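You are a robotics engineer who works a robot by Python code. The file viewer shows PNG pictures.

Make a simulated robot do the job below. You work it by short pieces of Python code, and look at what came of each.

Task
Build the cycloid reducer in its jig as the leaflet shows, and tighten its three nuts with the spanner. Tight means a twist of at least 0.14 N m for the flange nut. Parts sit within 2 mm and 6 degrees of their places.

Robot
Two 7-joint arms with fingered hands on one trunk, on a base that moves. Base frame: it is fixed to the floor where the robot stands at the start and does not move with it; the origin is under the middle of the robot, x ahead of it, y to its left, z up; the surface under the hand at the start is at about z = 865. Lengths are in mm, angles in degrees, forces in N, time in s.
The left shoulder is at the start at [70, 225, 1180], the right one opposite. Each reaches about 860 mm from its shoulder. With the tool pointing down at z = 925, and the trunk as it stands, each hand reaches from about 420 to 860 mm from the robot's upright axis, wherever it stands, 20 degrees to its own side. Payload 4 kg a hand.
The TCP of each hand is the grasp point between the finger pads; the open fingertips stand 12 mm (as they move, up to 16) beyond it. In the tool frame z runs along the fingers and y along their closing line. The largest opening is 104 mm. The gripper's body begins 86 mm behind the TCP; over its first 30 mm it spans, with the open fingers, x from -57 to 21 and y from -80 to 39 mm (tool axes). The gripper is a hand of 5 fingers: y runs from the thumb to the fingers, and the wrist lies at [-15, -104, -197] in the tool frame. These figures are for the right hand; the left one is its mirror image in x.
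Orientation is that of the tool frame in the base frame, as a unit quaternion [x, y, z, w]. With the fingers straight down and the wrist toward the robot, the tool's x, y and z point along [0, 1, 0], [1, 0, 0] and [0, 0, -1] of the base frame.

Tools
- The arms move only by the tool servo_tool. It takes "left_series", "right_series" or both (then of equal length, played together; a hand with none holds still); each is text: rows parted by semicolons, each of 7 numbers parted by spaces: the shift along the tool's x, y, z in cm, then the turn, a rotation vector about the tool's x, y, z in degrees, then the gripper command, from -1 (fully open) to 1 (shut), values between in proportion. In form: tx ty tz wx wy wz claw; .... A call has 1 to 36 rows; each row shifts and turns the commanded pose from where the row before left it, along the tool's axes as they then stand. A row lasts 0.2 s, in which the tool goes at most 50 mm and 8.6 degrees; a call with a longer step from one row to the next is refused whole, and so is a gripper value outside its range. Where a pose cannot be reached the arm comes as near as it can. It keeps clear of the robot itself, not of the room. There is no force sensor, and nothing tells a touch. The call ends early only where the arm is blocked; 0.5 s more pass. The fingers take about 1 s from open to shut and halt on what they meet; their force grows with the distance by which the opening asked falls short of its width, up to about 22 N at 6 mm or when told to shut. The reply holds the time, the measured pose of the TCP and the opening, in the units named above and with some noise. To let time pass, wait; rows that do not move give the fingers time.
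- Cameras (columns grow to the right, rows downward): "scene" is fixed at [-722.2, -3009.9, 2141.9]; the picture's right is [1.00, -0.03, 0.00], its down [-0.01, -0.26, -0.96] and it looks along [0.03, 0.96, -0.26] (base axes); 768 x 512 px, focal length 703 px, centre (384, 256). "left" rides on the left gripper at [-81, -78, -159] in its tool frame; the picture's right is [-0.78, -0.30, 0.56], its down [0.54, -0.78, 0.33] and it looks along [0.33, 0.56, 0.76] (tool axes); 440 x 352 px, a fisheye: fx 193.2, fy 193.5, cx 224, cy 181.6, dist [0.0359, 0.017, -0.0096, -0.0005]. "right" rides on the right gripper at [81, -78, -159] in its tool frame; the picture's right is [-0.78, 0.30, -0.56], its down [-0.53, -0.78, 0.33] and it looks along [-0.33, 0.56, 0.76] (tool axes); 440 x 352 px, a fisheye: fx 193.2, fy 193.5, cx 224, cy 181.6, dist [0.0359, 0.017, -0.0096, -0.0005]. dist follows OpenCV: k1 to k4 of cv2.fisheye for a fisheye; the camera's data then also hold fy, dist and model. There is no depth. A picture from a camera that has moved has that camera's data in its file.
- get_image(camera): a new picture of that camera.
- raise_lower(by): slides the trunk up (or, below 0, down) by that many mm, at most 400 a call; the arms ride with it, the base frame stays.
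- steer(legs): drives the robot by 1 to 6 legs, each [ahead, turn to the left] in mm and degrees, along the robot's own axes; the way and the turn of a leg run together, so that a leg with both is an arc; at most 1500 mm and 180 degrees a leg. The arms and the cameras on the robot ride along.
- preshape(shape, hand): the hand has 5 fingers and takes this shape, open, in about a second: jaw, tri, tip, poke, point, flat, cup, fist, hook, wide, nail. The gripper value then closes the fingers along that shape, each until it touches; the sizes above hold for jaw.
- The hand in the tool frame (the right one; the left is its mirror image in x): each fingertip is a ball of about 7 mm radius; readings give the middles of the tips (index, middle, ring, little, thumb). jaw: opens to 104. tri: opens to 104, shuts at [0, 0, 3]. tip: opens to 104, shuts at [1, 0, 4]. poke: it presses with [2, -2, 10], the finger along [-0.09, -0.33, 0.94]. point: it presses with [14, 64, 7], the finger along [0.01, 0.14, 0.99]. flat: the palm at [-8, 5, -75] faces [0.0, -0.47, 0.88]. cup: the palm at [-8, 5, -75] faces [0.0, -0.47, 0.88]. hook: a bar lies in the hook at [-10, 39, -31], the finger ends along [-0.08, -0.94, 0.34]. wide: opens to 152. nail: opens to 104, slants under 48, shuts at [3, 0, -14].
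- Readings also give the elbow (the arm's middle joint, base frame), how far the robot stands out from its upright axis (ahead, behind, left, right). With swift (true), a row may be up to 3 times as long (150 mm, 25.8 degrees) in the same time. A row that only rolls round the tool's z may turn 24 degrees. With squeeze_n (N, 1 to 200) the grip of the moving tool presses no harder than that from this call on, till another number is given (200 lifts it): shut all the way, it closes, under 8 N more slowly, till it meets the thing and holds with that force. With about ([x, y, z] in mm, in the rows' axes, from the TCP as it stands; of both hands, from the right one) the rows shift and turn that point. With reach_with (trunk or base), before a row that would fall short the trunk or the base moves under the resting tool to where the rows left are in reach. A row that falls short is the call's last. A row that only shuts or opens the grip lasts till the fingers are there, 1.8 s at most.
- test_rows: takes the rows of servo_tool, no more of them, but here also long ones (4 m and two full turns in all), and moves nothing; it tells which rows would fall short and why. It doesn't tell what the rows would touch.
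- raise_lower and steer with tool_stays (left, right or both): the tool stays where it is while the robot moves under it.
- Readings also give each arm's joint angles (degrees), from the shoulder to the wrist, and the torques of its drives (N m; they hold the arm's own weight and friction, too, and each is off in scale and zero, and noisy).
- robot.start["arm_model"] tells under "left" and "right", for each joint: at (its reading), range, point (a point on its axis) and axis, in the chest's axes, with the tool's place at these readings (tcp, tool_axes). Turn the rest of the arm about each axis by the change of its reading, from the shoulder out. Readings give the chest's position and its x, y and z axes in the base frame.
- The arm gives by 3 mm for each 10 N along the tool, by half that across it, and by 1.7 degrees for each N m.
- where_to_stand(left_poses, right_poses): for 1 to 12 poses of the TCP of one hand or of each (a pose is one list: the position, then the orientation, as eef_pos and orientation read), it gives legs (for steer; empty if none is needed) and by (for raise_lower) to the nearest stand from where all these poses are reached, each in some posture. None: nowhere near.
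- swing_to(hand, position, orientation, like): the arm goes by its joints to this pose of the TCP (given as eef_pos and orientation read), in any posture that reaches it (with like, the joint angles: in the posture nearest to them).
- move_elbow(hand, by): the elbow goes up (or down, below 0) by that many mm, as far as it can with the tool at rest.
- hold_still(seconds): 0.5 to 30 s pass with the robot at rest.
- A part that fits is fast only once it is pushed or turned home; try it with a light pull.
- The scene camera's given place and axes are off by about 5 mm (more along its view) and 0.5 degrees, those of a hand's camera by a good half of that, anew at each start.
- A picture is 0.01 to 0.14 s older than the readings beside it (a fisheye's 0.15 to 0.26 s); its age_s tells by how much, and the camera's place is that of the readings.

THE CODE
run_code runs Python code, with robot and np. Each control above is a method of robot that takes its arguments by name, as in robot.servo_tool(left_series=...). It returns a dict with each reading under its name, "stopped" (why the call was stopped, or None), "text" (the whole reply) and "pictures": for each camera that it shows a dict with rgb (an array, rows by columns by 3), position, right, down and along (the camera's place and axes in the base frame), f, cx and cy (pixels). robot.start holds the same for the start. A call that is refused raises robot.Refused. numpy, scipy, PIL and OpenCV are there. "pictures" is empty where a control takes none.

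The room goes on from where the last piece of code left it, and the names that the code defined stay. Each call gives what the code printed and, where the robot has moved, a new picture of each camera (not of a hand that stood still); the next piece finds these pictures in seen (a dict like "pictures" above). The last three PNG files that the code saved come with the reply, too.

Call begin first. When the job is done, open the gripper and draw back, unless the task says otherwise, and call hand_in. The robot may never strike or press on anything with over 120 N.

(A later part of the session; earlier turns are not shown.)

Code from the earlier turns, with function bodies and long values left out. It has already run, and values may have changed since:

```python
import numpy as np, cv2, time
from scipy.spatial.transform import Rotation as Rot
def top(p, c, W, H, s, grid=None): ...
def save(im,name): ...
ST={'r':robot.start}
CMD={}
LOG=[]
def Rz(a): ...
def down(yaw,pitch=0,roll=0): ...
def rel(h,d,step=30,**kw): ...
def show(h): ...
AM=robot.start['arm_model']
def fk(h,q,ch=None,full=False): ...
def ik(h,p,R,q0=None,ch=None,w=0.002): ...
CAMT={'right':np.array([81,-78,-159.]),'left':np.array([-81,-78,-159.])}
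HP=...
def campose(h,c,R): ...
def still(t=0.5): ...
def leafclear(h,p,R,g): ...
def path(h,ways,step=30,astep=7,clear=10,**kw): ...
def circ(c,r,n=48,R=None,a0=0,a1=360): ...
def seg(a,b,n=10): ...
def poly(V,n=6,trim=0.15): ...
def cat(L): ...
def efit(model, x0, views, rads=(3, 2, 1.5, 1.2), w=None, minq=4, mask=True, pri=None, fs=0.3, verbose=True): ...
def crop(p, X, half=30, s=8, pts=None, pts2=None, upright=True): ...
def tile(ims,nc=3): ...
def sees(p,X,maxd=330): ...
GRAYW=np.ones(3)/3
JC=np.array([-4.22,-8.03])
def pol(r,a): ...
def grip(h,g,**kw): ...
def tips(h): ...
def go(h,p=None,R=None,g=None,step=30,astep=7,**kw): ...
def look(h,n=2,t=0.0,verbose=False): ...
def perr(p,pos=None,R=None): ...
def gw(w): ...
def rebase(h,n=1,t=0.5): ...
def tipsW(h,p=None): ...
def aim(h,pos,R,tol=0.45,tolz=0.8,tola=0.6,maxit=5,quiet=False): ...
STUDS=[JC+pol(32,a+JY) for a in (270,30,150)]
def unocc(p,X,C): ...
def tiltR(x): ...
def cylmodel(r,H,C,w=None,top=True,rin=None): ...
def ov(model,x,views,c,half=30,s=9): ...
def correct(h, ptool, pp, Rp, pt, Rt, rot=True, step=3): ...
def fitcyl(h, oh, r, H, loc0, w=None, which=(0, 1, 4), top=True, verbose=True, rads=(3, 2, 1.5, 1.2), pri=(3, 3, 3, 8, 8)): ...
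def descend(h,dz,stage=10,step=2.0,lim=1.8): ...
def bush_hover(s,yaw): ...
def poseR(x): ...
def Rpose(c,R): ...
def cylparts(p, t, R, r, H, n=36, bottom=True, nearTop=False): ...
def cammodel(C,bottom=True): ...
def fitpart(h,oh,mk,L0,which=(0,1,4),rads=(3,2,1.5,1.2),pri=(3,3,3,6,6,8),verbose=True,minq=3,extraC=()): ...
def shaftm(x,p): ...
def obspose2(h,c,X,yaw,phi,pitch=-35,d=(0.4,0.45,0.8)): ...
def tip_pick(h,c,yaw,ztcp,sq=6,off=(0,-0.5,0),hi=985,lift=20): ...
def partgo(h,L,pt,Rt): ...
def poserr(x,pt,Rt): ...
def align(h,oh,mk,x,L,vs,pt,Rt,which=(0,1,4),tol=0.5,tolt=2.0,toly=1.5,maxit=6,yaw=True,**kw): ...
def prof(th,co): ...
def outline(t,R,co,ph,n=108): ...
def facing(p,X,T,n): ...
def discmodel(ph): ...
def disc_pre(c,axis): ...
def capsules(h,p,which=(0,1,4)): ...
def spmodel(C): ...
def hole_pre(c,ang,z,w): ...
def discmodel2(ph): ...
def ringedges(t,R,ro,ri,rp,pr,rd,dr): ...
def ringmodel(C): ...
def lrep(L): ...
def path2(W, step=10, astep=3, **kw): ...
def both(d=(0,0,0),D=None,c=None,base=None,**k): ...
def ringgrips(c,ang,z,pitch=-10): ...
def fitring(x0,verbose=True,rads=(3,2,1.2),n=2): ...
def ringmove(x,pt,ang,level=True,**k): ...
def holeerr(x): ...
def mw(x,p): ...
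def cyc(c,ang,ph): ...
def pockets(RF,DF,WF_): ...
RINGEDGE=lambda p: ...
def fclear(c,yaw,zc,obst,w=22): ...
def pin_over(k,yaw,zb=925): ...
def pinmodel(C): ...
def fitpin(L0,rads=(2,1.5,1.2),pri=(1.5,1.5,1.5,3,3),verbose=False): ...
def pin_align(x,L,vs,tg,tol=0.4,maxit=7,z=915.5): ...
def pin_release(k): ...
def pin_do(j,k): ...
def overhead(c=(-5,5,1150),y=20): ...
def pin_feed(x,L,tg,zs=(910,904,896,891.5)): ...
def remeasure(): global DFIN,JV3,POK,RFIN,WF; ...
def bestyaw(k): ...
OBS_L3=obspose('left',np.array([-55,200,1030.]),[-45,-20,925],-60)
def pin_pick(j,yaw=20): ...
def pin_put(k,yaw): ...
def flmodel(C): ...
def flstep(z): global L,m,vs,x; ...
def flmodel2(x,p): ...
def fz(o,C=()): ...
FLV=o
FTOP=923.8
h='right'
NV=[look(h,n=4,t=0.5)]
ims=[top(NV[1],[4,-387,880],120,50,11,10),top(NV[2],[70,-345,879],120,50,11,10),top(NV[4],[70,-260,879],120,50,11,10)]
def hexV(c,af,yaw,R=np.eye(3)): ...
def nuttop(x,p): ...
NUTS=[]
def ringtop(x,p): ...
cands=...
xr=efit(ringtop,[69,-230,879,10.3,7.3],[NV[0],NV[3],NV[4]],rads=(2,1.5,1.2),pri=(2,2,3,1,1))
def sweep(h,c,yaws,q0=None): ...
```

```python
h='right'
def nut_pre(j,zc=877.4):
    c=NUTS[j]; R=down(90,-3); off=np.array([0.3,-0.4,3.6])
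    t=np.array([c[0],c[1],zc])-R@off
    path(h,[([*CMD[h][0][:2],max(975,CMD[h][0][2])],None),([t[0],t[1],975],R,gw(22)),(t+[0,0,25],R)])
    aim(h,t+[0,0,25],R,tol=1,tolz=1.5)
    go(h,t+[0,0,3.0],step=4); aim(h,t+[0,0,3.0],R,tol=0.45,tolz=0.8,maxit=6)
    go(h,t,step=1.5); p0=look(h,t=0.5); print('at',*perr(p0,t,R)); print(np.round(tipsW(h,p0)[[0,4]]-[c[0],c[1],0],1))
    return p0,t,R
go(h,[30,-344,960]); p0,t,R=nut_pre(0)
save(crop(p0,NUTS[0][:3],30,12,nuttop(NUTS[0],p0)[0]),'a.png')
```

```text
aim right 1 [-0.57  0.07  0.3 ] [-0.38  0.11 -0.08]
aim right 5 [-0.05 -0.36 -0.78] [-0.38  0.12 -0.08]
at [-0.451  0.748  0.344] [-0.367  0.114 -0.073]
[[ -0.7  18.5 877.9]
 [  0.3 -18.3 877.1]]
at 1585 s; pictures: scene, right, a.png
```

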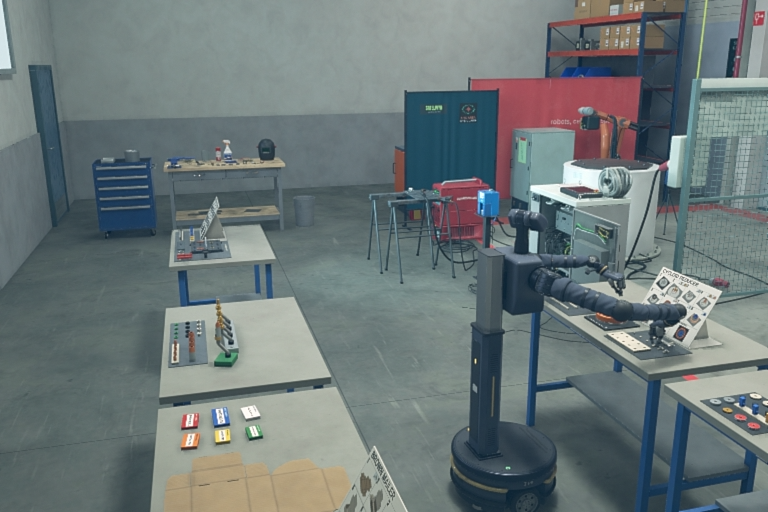

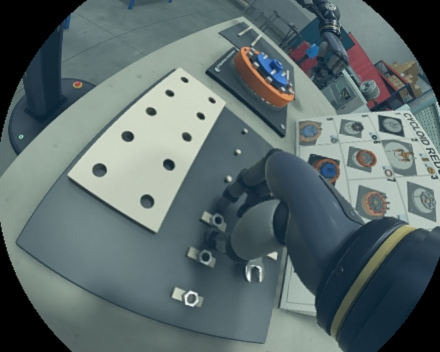

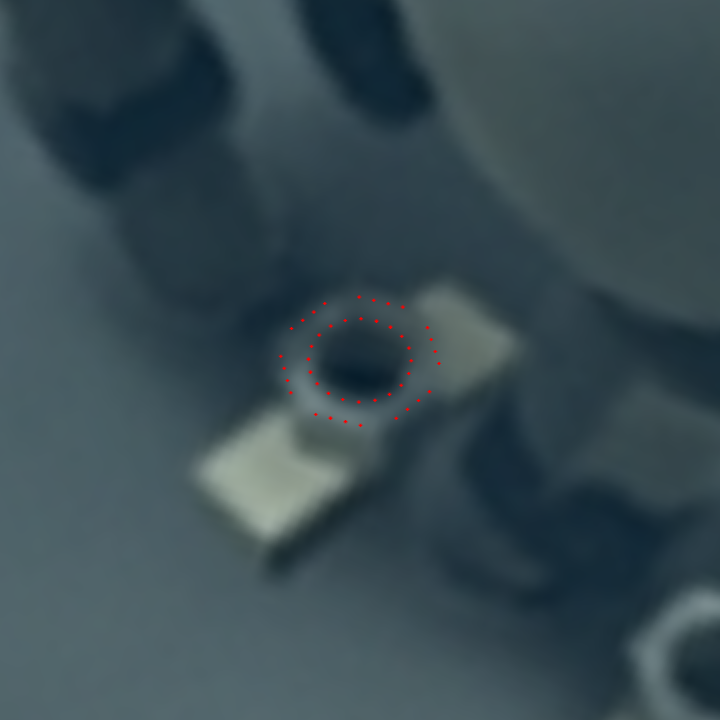

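```python
grip(h,1,squeeze_n=5); still(); print(ST['r'][h+'_opening'],tips(h)[[0,4]].tolist())
p1=look(h,n=4); 
rel(h,[0,0,20],step=4); p2=look(h,t=0.5,n=4); print(ST['r'][h+'_opening'],tips(h)[[0,4]].tolist())
a,R_=p1['tool']; L=(R_.T@(NUTS[0][:3]-a),R_.T@Rz(0)); print(np.round(L[0],2))
def nutpts(c,R): return cat([poly(hexV(c,12.8,0,R),4,0.15),circ(c,4.28,20,R)])[0]
ims=[]
for p_ in (p1,p2):
    a,R_=p_['tool']; c=a+R_@L[0]; ims+=[crop(p_,c,22,15),crop(p_,c,22,15,nutpts(c,R_@L[1]))]
save(tile(ims,2),'a.png')
```

```text
10.2 [[1.1, 9.9, 4.4], [0.6, -13.1, 3.0]]
10.0 [[1.1, 9.9, 4.4], [0.6, -13.1, 3.0]]
[-0.13 -1.07  1.6 ]
at 1593 s; pictures: scene, right, a.png
```

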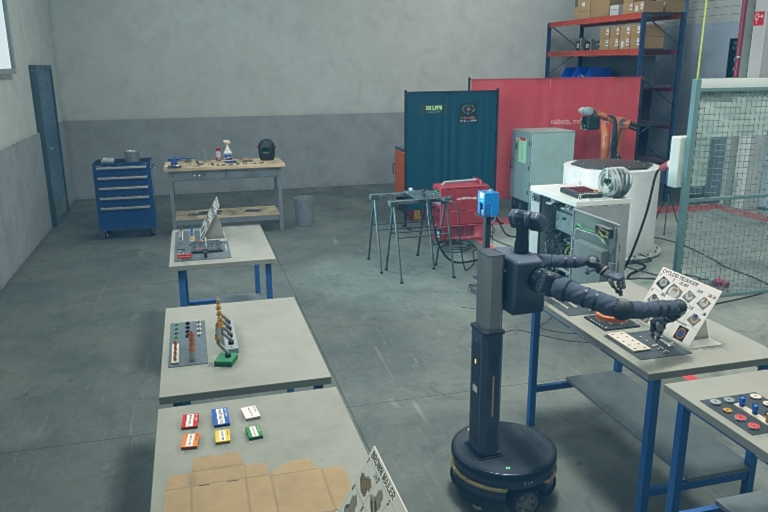

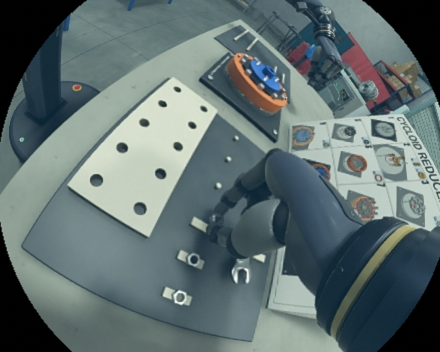

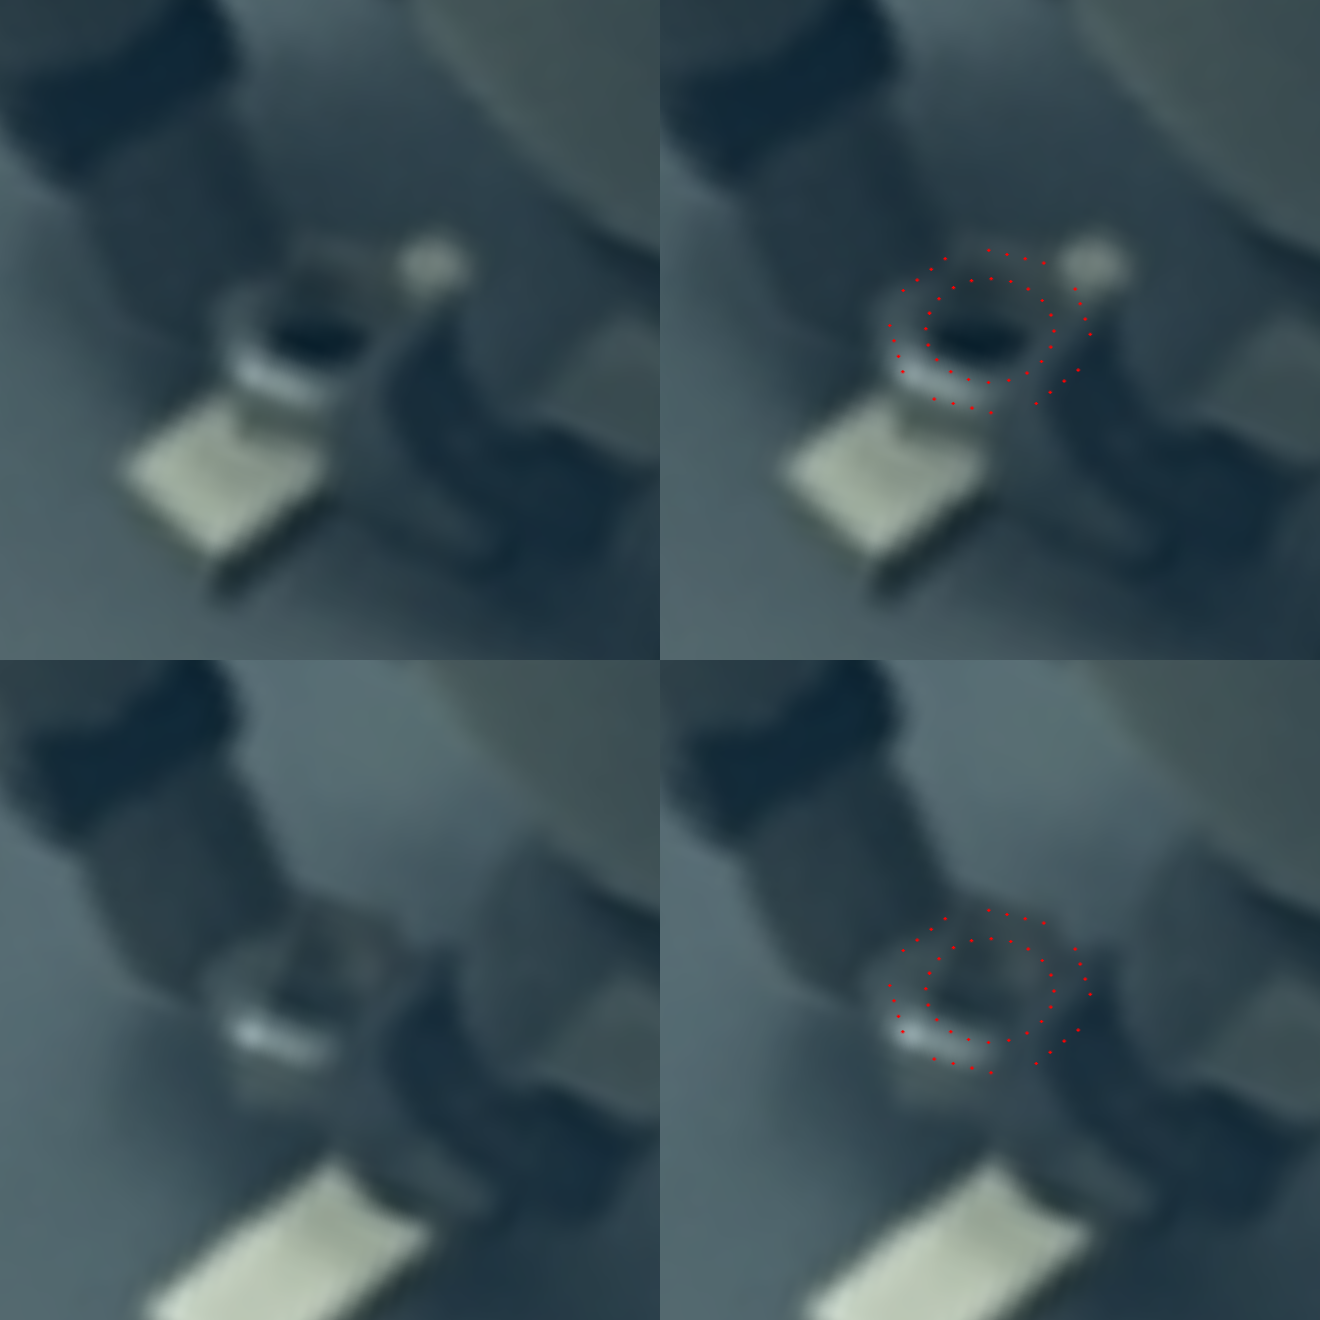

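```python
def handclear(h,p,R):
    H=HP.copy()
    if h=='left': H[:,0]*=-1
    W=H@R.T+p; r=np.hypot(*(W[:,:2]-JC).T)
    return round(float(W[:,2].min()),1),round(float(np.min(np.hypot(np.maximum(0,r-80),np.maximum(0,W[:,2]-922)))),1),round(leafclear(h,p,R,1),1)
OBS_L4=(OBS_L3[0]+[0,-30,-30],OBS_L3[1]); print(handclear('left',*OBS_L4),OBS_L4[0]+OBS_L4[1]@CAMT['left'])
q_,e_=ik('left',*OBS_L4); print(q_,e_,np.round(fk('left',q_,full=True)[2][3:]))
path('left',[(OBS_L3[0]+[0,0,20],OBS_L3[1]),(OBS_L4[0],OBS_L4[1],None,10)])
STOP=932.8; NH=6.5
def nutgo(L,k,zb,yaw):
    # tool pose that holds the nut level with its bottom at zb over stud k
    R=Rz(yaw-90)@L[1].T; return np.r_[STUDS[k],zb+NH]-R@L[0],R
pp,RR=nutgo(L,2,STOP+8,18)
path('right',[([*CMD['right'][0][:2],985],None),([pp[0],pp[1]-60,985],RR),([pp[0],pp[1],985],RR),(pp,RR,None,8)],step=20,astep=5)
p=aim('right',pp,RR,tol=0.8,tolz=1.2,maxit=3); p=look('right',n=6); o=look('left',n=6,verbose=True)
a,R_=p['tool']; c=a+R_@L[0]; Rn=R_@L[1]; print(c)
def nutwire(c,R): return np.vstack([cat([poly(hexV(c-R[:,2]*z,12.8,0,R),4,0.1)])[0] for z in (0,NH)])
sp_=np.vstack([circ([*STUDS[2],z],4,12)[0] for z in (FTOP,STOP)])
save(tile([crop(p,c-[0,0,5],22,15),crop(p,c-[0,0,5],22,15,nutwire(c,Rn),sp_),crop(o,c-[0,0,5],22,15),crop(o,c-[0,0,5],22,15,nutwire(c,Rn),sp_)],2),'a.png')
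```

```text
(896.5, 19.1, 74.1) [ -55.  170. 1000.]
[ 46.7  21.9 -35.5  68.1  94.1 -51.8 -58.8] 0.0 [[-288.  339.  980.]
 [-189.  319.  982.]
 [   8.  254. 1019.]
 [  33.  209. 1000.]]
aim right 1 [0.19 0.51 0.38] [-0.19  0.04  0.08]
loc 905 pts 48 edges 247 med 0.14 in 0.92 d [ 0.44 -1.17  1.44 -0.14 -0.12 -0.09] sd [0.16 0.09 0.14]
[-31.496   8.674 947.471]
at 1608 s; pictures: scene, right, left, a.png
```

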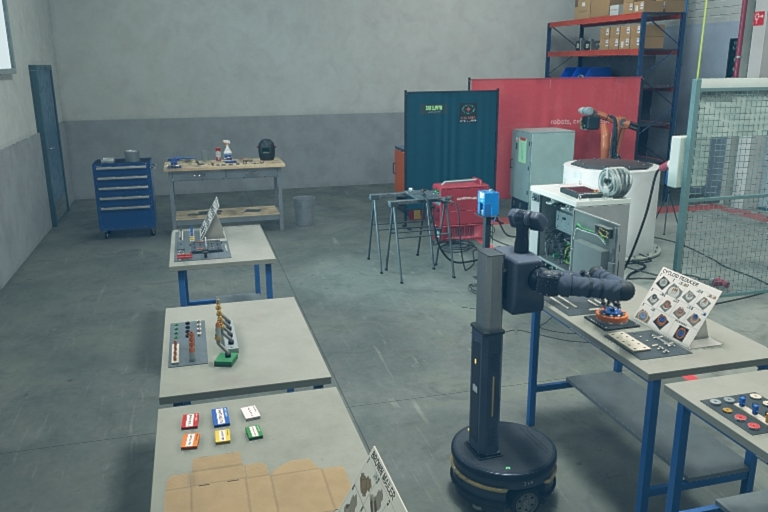

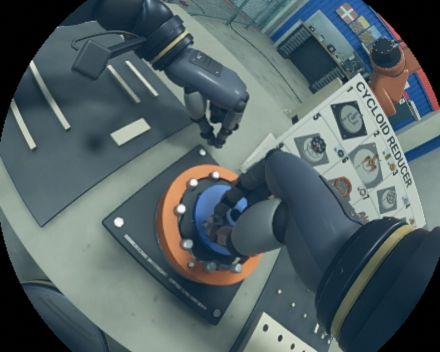

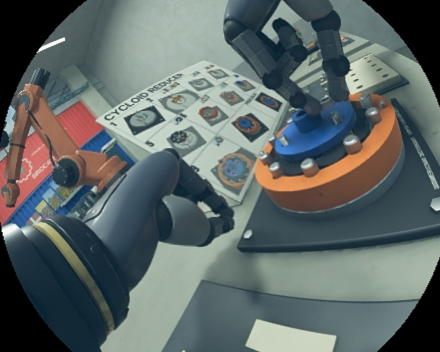

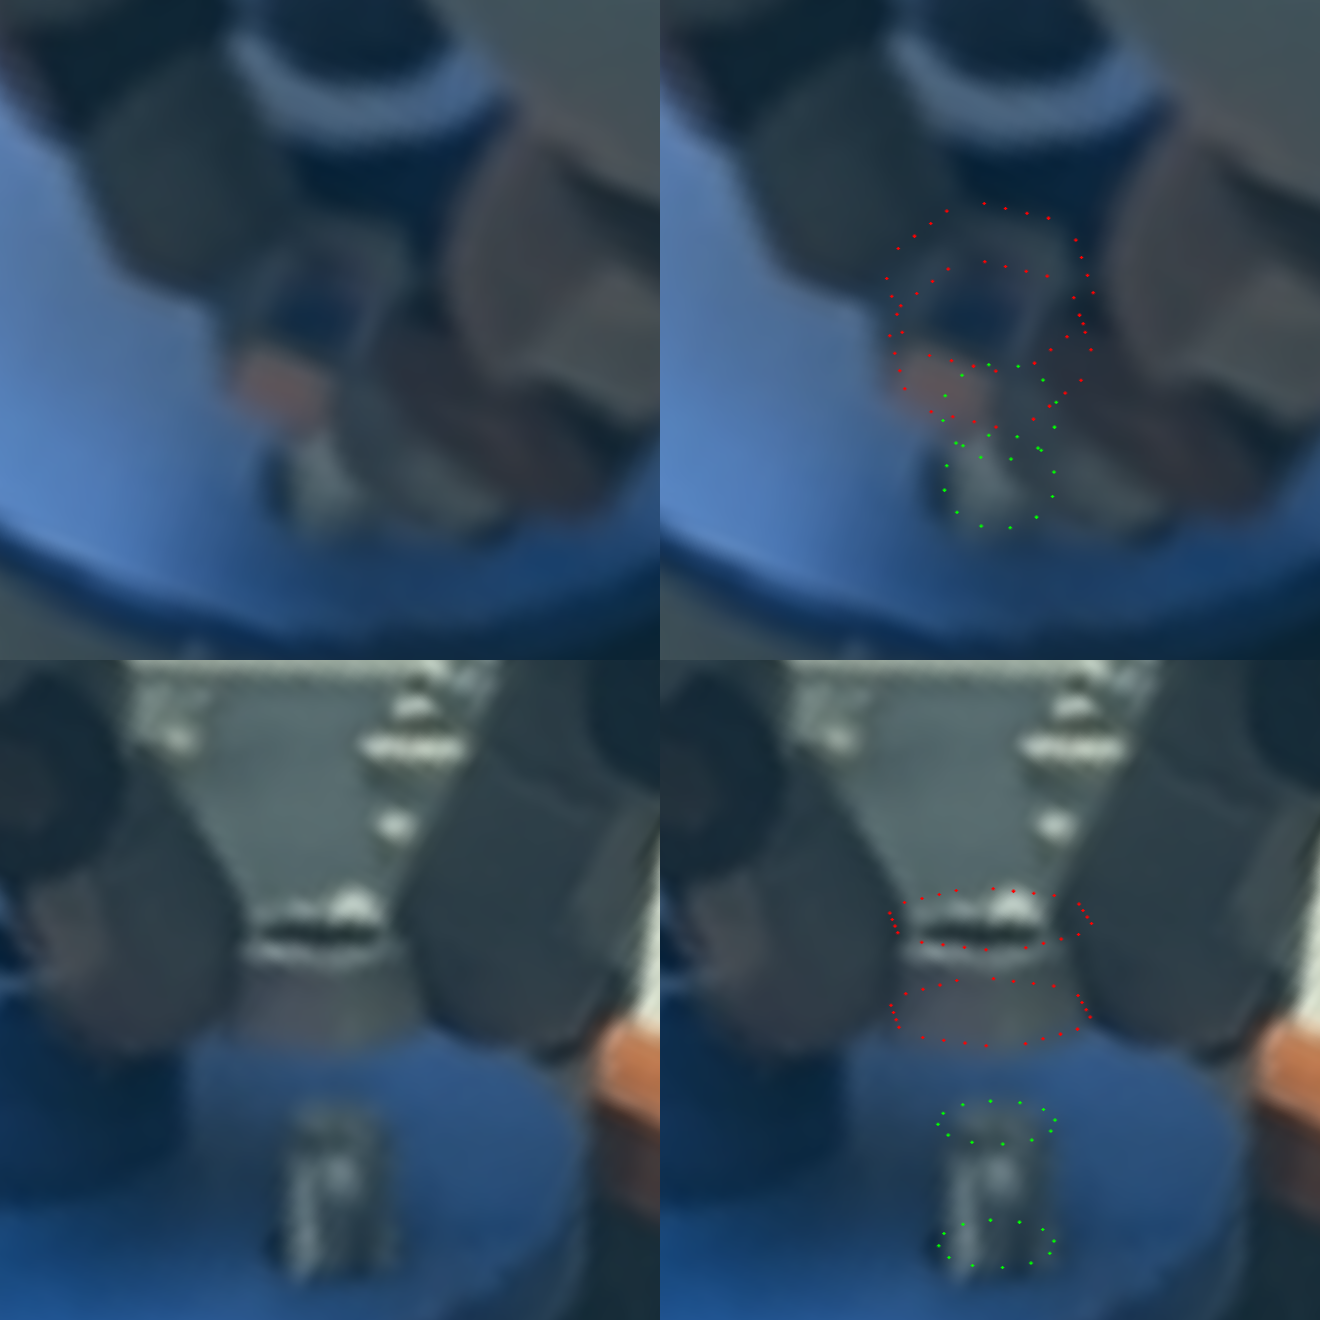

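```python
def caps2(h,p,which=(0,4),r=6.8):
    a,R=p['tool']; T=np.array(p['r'][h+'_fingertips']); C=[]
    for k in which:
        t=T[k]; sg=-1 if k==4 else 1
        m=t+np.array([0,sg*10,-16.]); e=m+np.array([0,sg*8,-28.])
        C+=[(a+R@t,a+R@m,r+(0.8 if k==4 else 0)),(a+R@(t*0.3+m*0.7),a+R@e,10.5)]
    return C
def unocc0(p,X,C):
    ok=np.ones(len(X),bool); D=X-p['position']; L=np.linalg.norm(D,axis=1); D=D/L[:,None]
    for a,b,r in C:
        for s in np.linspace(0,1,7):
            c=a+(b-a)*s-p['position']; t=D@c; d=np.linalg.norm(c-t[:,None]*D,axis=1); ok&=~((d<r)&(t-np.sqrt(np.maximum(r*r-d*d,0))<L+0.5))
    return ok
def nutmodel(C,bore=True):
    def m(x,p):
        R=poseR(x); t=np.array(x[:3]); n=R[:,2]
        Xt,Tt=poly(hexV(t-0.25*n,12.85,0,R),5,0.12); Xb,Tb=poly(hexV(t-(NH-0.25)*n,12.85,0,R),5,0.12)
        ft=facing(p,Xt,Tt,n); L=[(Xt,Tt),(Xb,Tb)]; U=[np.ones(30,bool),ft]
        V=hexV(t,12.85,0,R); f6=ft[2::5]
        for k in range(6):
            L.append(seg(V[k]-1.2*n,V[k]-5.3*n,3)); U.append(np.full(3,f6[k]!=f6[k-1]))
        if bore: L.append(circ(t,4.28,20,R)); U.append(np.ones(20,bool))
        X,T=cat(L); return X,T,None,np.concatenate(U)&unocc0(p,X,C)
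    return m
m=nutmodel(caps2('right',p))
x=efit(m,Rpose(c+[0.5,0,-0.7],Rn),[p,o],rads=(1.5,1.2,1.0),mask=False,pri=(1.5,1.5,1.5,4,4,4),minq=2.5)
print(R_.T@(x[:3]-a), 'bottom centre err',x[:3]-NH*poseR(x)[:,2]-[*STUDS[2],STOP])
def enh(im,g=0.7):
    f=im.astype(np.float32); lo,hi=np.percentile(f,0.5),np.percentile(f,99); return (255*np.clip((f-lo)/(hi-lo),0,1)**g).astype(np.uint8)
save(tile([enh(crop(p,x[:3]-[0,0,3],15,22)),enh(crop(o,x[:3]-[0,0,3],15,22))]+ov(m,x,[p,o],x[:3]-[0,0,3],15,22),2),'a.png')
```

```text
fit [-30.78   9.21 946.42   4.78  -0.47 -74.62] sd [0.11 0.12 0.07 0.62 0.86 2.61] n 90 med 0.23 in 0.81
[ 0.154 -0.265  2.693] bottom centre err [1.14  1.662 7.142]
at 1608 s; pictures: a.png
```

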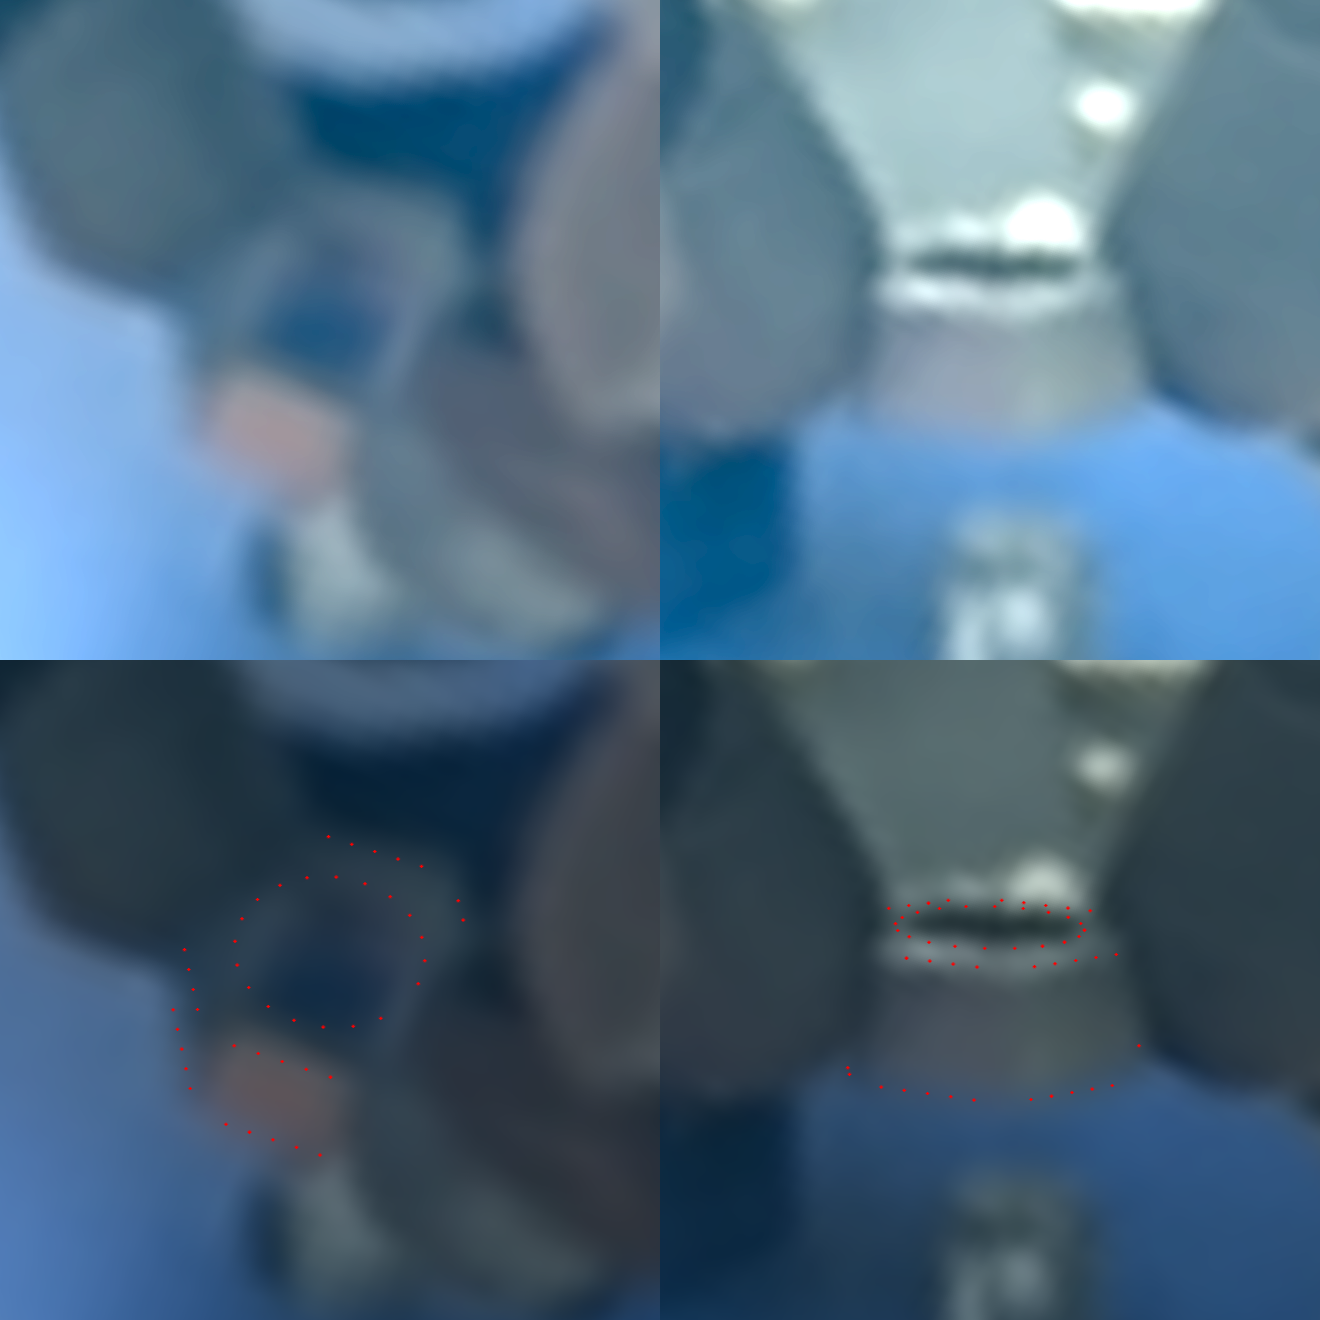

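```python
x[3]*=0.5; L=(R_.T@(x[:3]-a),R_.T@poseR(x))
def nutpose(p,L): a,R=p['tool']; return a+R@L[0],R@L[1]
def nutaim(k,zb,yaw,L,tol=0.3,maxit=8):
    R=Rz(yaw-90)@L[1].T
    for i in range(maxit+1):
        p=rebase('right',n=2); c,Rn=nutpose(p,L); b=c-NH*Rn[:,2]; e=b-[*STUDS[k],zb]
        ang=np.degrees(Rot.from_matrix(p['tool'][1]@R.T).magnitude())
        if (np.hypot(e[0],e[1])<tol and abs(e[2])<0.8 and ang<1.0) or i==maxit: break
        correct('right',p['tool'],b,p['tool'][1],[*STUDS[k],zb],R,rot=ang>=1.0,step=2.5)
    print('nutaim',i,np.round(e,2),'ang %.1f'%ang); return p
def nutshow(k,p,o,L,half=15,s=22):
    c,Rn=nutpose(p,L); sp_=np.vstack([circ([*STUDS[k],z],4,12)[0] for z in (FTOP,STOP)]); X=np.r_[STUDS[k],STOP+1]
    mm=nutmodel(caps2('right',p)); ims=[]
    for v in (p,o):
        r=mm(Rpose(c,Rn),v); ims.append(crop(v,X,half,s,r[0][r[3]],sp_))
    return [enh(crop(p,X,half,s)),enh(crop(o,X,half,s))]+ims
p=nutaim(2,STOP+2,18,L); p=look('right',n=6); o=look('left',n=6)
c,Rn=nutpose(p,L); m=nutmodel(caps2('right',p)); x=efit(m,Rpose(c,Rn),[p,o],rads=(1.2,1.0),mask=False,pri=(1,1,1,.5,.5,4),minq=2.5); print(x[:3]-c)
save(tile(nutshow(2,p,o,L),2),'a.png')
```

```text
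nutaim 2 [0.27 0.11 0.48] ang 0.2
fit [-31.33   8.25 942.08   0.54   0.25 -70.12] sd [0.12 0.13 0.09 0.44 0.46 2.63] n 85 med 0.40 in 0.56
[0.236 0.065 0.263]
at 1618 s; pictures: scene, right, a.png
```

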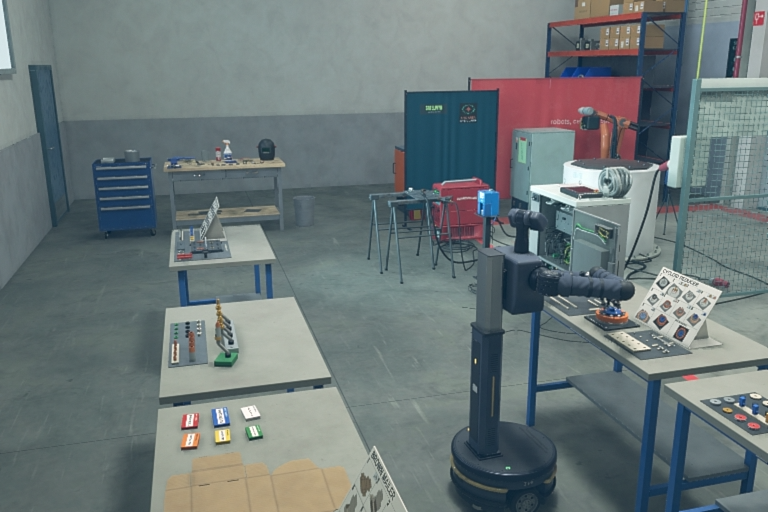

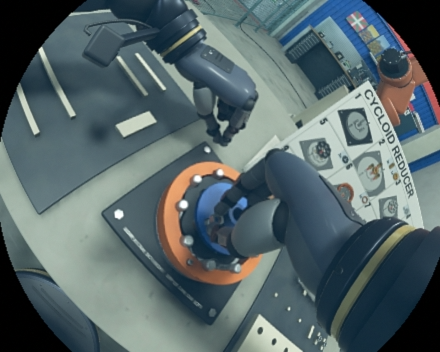

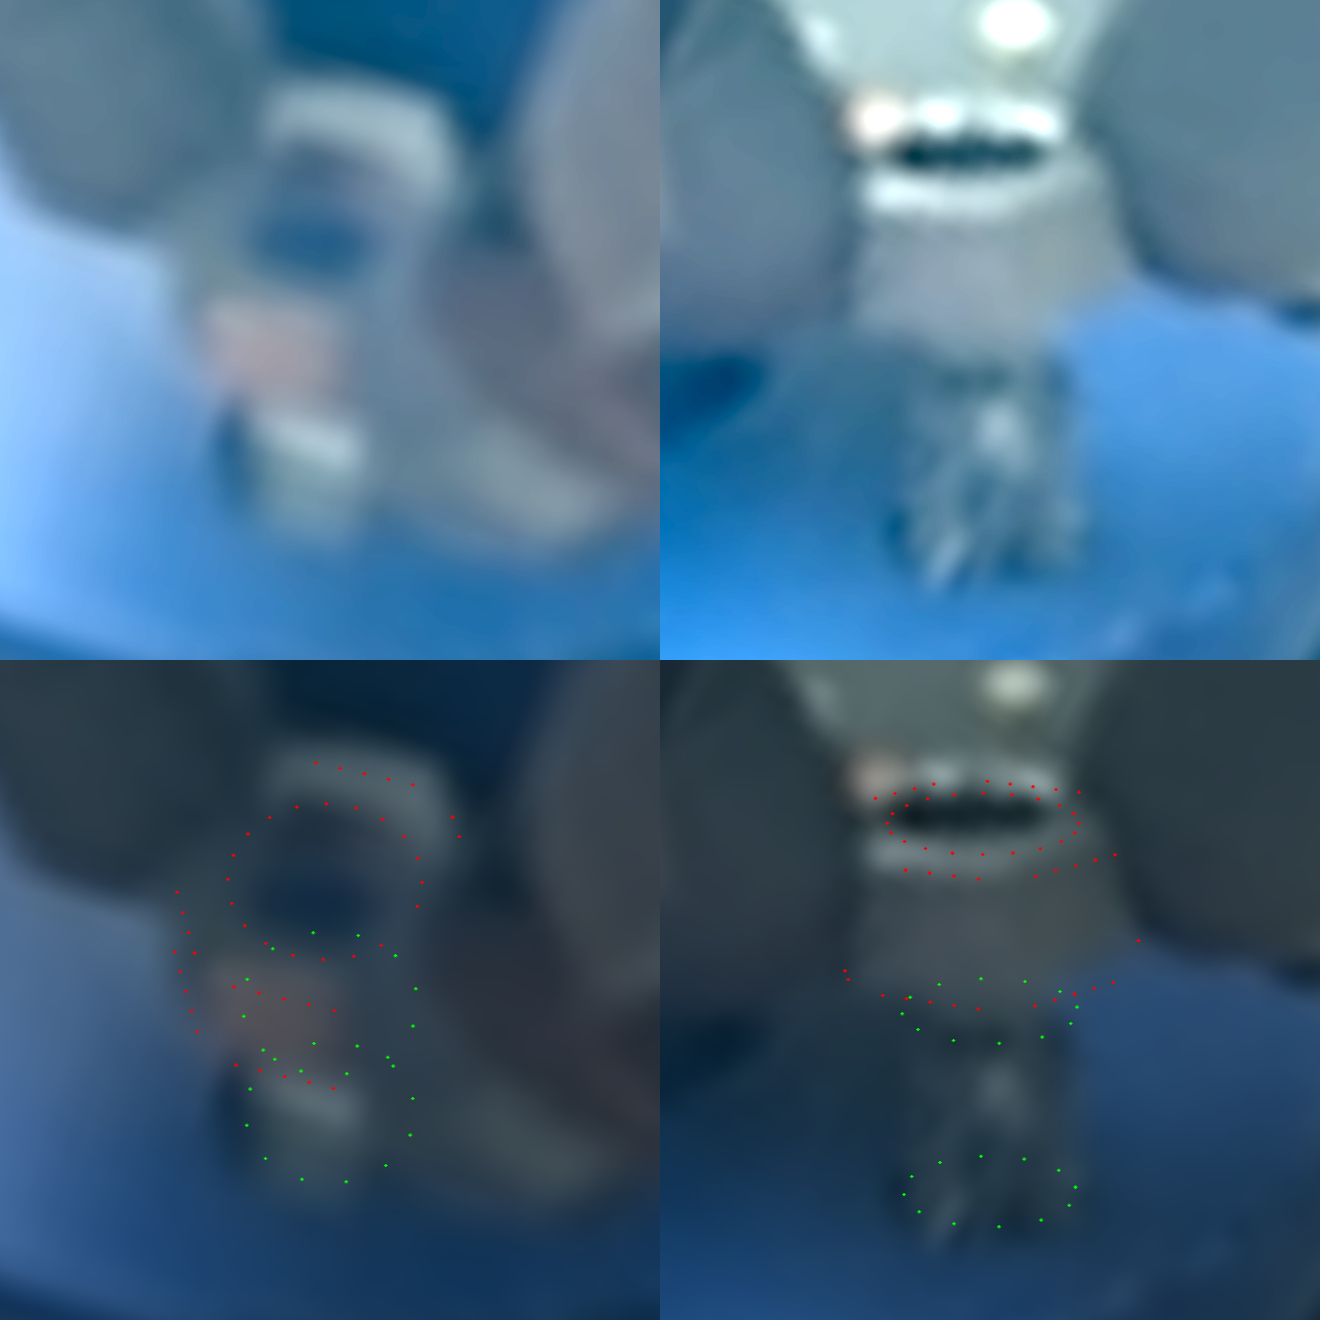

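```python
a,R_=p['tool']; L=(R_.T@(c+[0.35,-0.1,0.35]-a),L[1])
def nutfit(p,o,L,pri=(1,1,1.5,1,1,4)):
    c,Rn=nutpose(p,L); m=nutmodel(caps2('right',p)); x=efit(m,Rpose(c,Rn),[p,o],rads=(1.5,1.2,1.0),mask=False,pri=pri,minq=2.5,verbose=False); return x,x[:3]-c
def nutdown(k,zb):
    global p,o
    c,Rn=nutpose(p,L); correct('right',p['tool'],c-NH*Rn[:,2],Rn,[*STUDS[k],zb],Rn,rot=False,step=1.2)
    p=look('right',n=4,t=0.5); o=look('left',n=4); x,d=nutfit(p,o,L); c,Rn=nutpose(p,L)
    print('model bottom',np.round(c-NH*Rn[:,2]-[*STUDS[k],STOP],2),'fit-model',np.round(d,2),'tilt',np.round(x[3:5],1),tips('right')[[0,4]].tolist(),ST['r']['right_joint torques'])
nutdown(2,STOP+0.3); nutdown(2,STOP-1.8)
save(tile(nutshow(2,p,o,L),2),'a.png')
```

```text
model bottom [ 0.1   1.27 -0.07] fit-model [ 0.3   0.1  -0.61] tilt [0.5 0.4] [[1.2, 11.2, 3.7], [-0.6, -11.8, 2.5]] [20.76, -1.65, 10.97, 0.84, -0.73, -0.04, 0.41]
model bottom [ 0.02 -0.53 -2.35] fit-model [-0.03 -0.02 -0.63] tilt [0.7 0.6] [[1.2, 11.2, 3.7], [-0.6, -11.8, 2.5]] [20.92, -1.62, 10.87, 0.84, -0.73, 0.05, 0.39]
at 1627 s; pictures: scene, right, a.png
```

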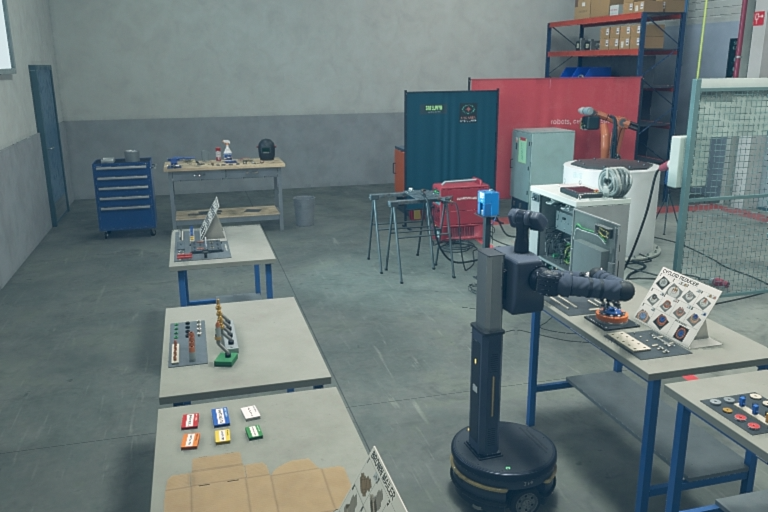

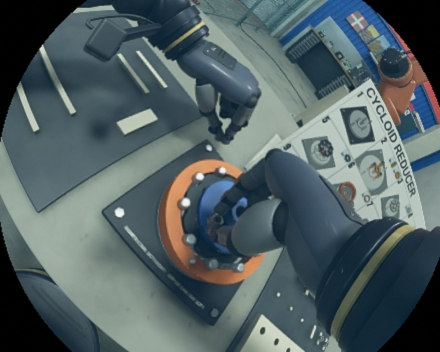

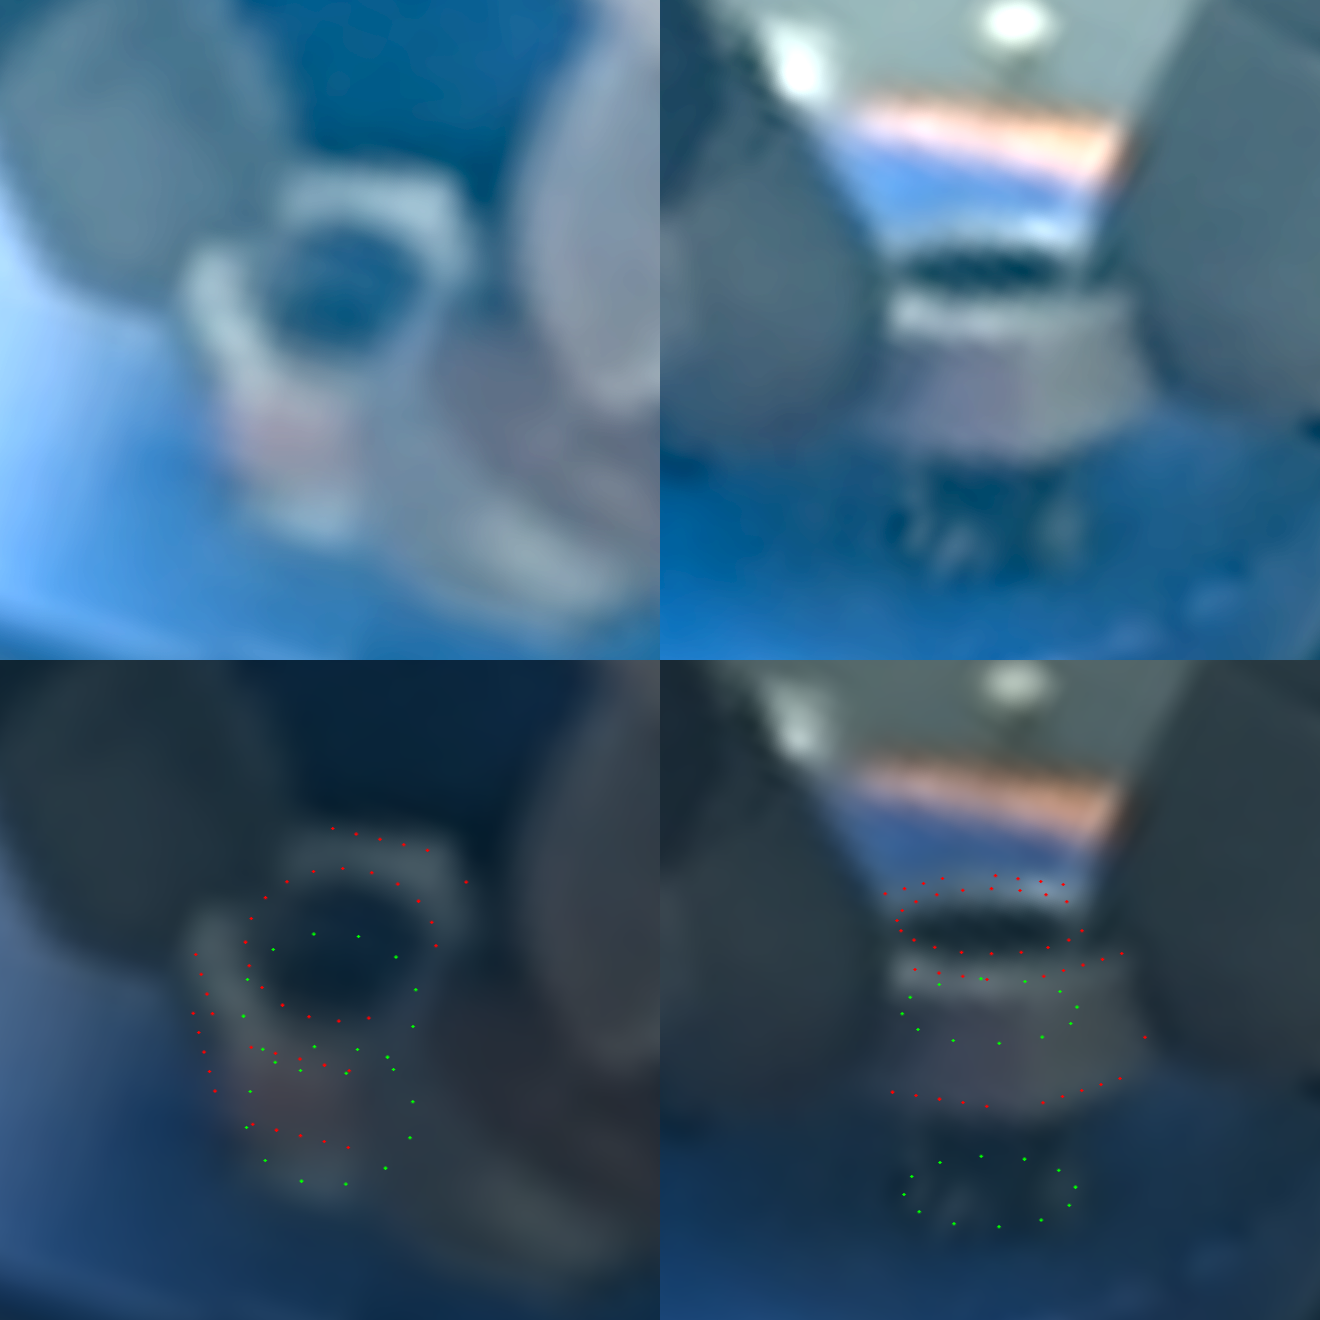

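```python
a,R_=p['tool']; c,Rn=nutpose(p,L); L=(R_.T@(c+[0.,0,-0.55]-a),L[1])
print(np.round(tipsW('right',p)[[0,4]],1))
nutdown(2,STOP-4.4); im=nutshow(2,p,o,L)[:2]
nutdown(2,STOP-5.8); print(np.round(tipsW('right',p)[[0,4]],1))
save(tile(im+nutshow(2,p,o,L)[2:],2),'a.png')
```

```text
[[-21.8  12.7 935.8]
 [-42.7   2.9 936.5]]
model bottom [ 0.04 -0.33 -4.38] fit-model [ 0.19  0.06 -0.61] tilt [ 0.4 -0.1] [[1.2, 11.2, 3.7], [-0.2, -12.4, 2.7]] [21.59, -1.34, 11.42, 0.61, -0.9, -0.01, 0.34]
model bottom [ 0.03 -0.24 -5.25] fit-model [0.06 0.61 0.56] tilt [-0.1 -0.4] [[1.2, 11.2, 3.7], [-0.2, -12.4, 2.7]] [19.46, -1.97, 10.39, 0.62, -0.71, -0.1, 0.3]
[[-21.8  12.9 933.5]
 [-43.4   3.3 933.9]]
at 1637 s; pictures: scene, a.png
```

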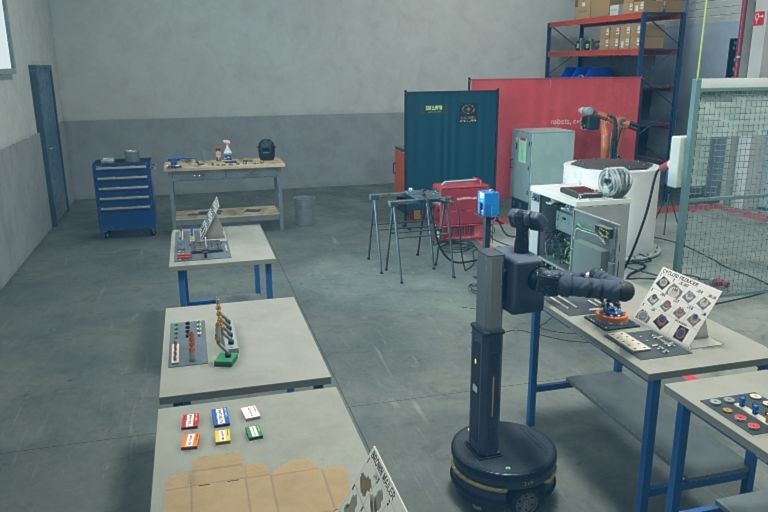

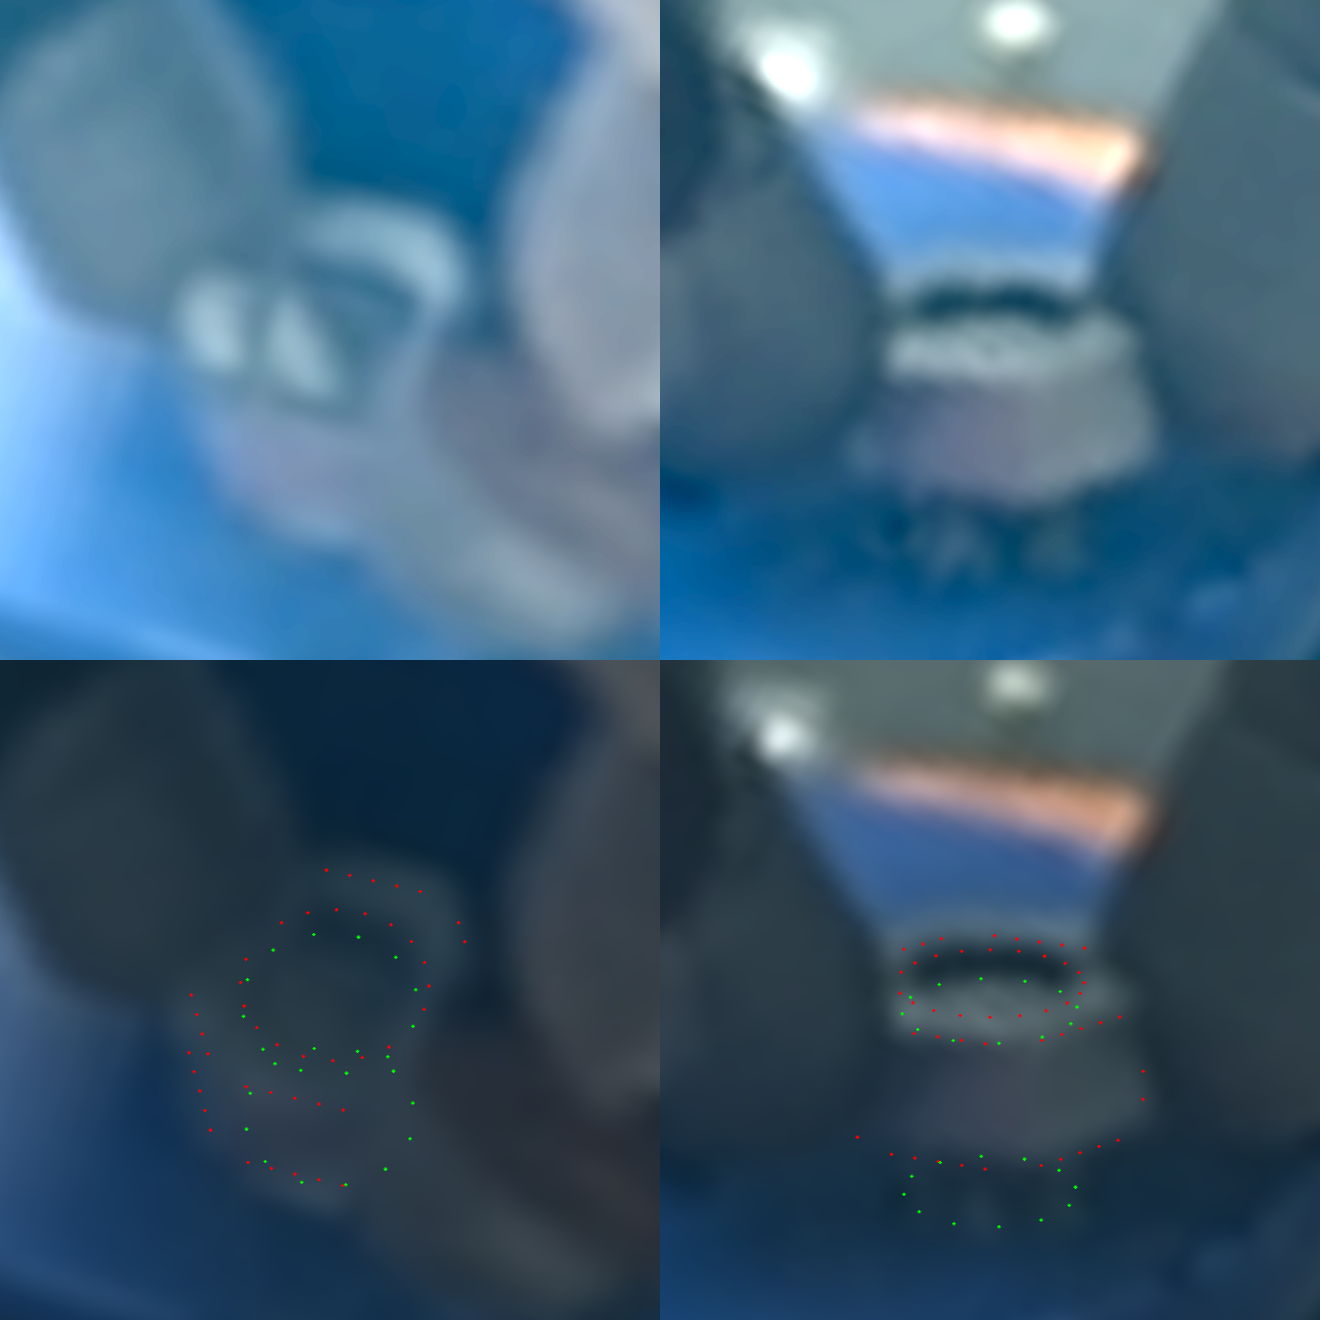

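```python
h='right'; TOFF=np.array([0.4,-0.5,3.4])   # midpoint of the two tips in the tool frame
def spose(k,yaw,zc): R=down(yaw,-3); return np.r_[STUDS[k],zc]-R@TOFF,R
grip(h,gw(18.5)); still(); print(tips(h)[[0,4]].tolist()); p=rebase(h)
pp,RR=spose(2,18,935.5); go(h,pp,RR,step=1.5)
p=look(h,t=0.5,n=4); o=look('left',n=4); ims=[enh(crop(v,[*STUDS[2],931],15,22)) for v in (p,o)]; print(*perr(p)); print(np.round(tipsW(h,p)[[0,4]]-[*STUDS[2],0],1))
pp,RR=spose(2,60,935.5); go(h,pp,RR,astep=6)
p=look(h,t=0.5,n=4); print(*perr(p)); o=look('left',n=4); ims+=[enh(crop(v,[*STUDS[2],931],15,22)) for v in (p,o)]
pp,RR=spose(2,104,935.5); go(h,pp,RR,astep=6)
p=look(h,t=0.5,n=4); print(*perr(p)); print(np.round(tipsW(h,p)[[0,4]]-[*STUDS[2],0],1)); show(h)
save(tile(ims,2),'a.png')
```

```text
[[-0.2, 17.5, 5.2], [-0.3, -18.0, 3.6]]
[-0.227 -0.321 -0.073] [ 0.009 -0.359 -0.016]
[[ 17.2   4.7 934.7]
 [-16.6  -6.4 934.2]]
[0.505 0.027 0.862] [ 0.026 -0.269  0.015]
[ 0.5    0.047 -0.023] [ 0.219 -0.362 -0.053]
[[ -3.2  17.7 934.7]
 [  5.4 -16.7 934.3]]
right pos [-31.4   9.8 939.2] err [0.19 1.28 0.28] [ 0.18 -0.49 -0.11] open 15.5 q [80.6, 25.2, -82.9, 77.5, 113.1, -65.7, -56.0] t 1652.5
at 1653 s; pictures: scene, right, a.png
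```

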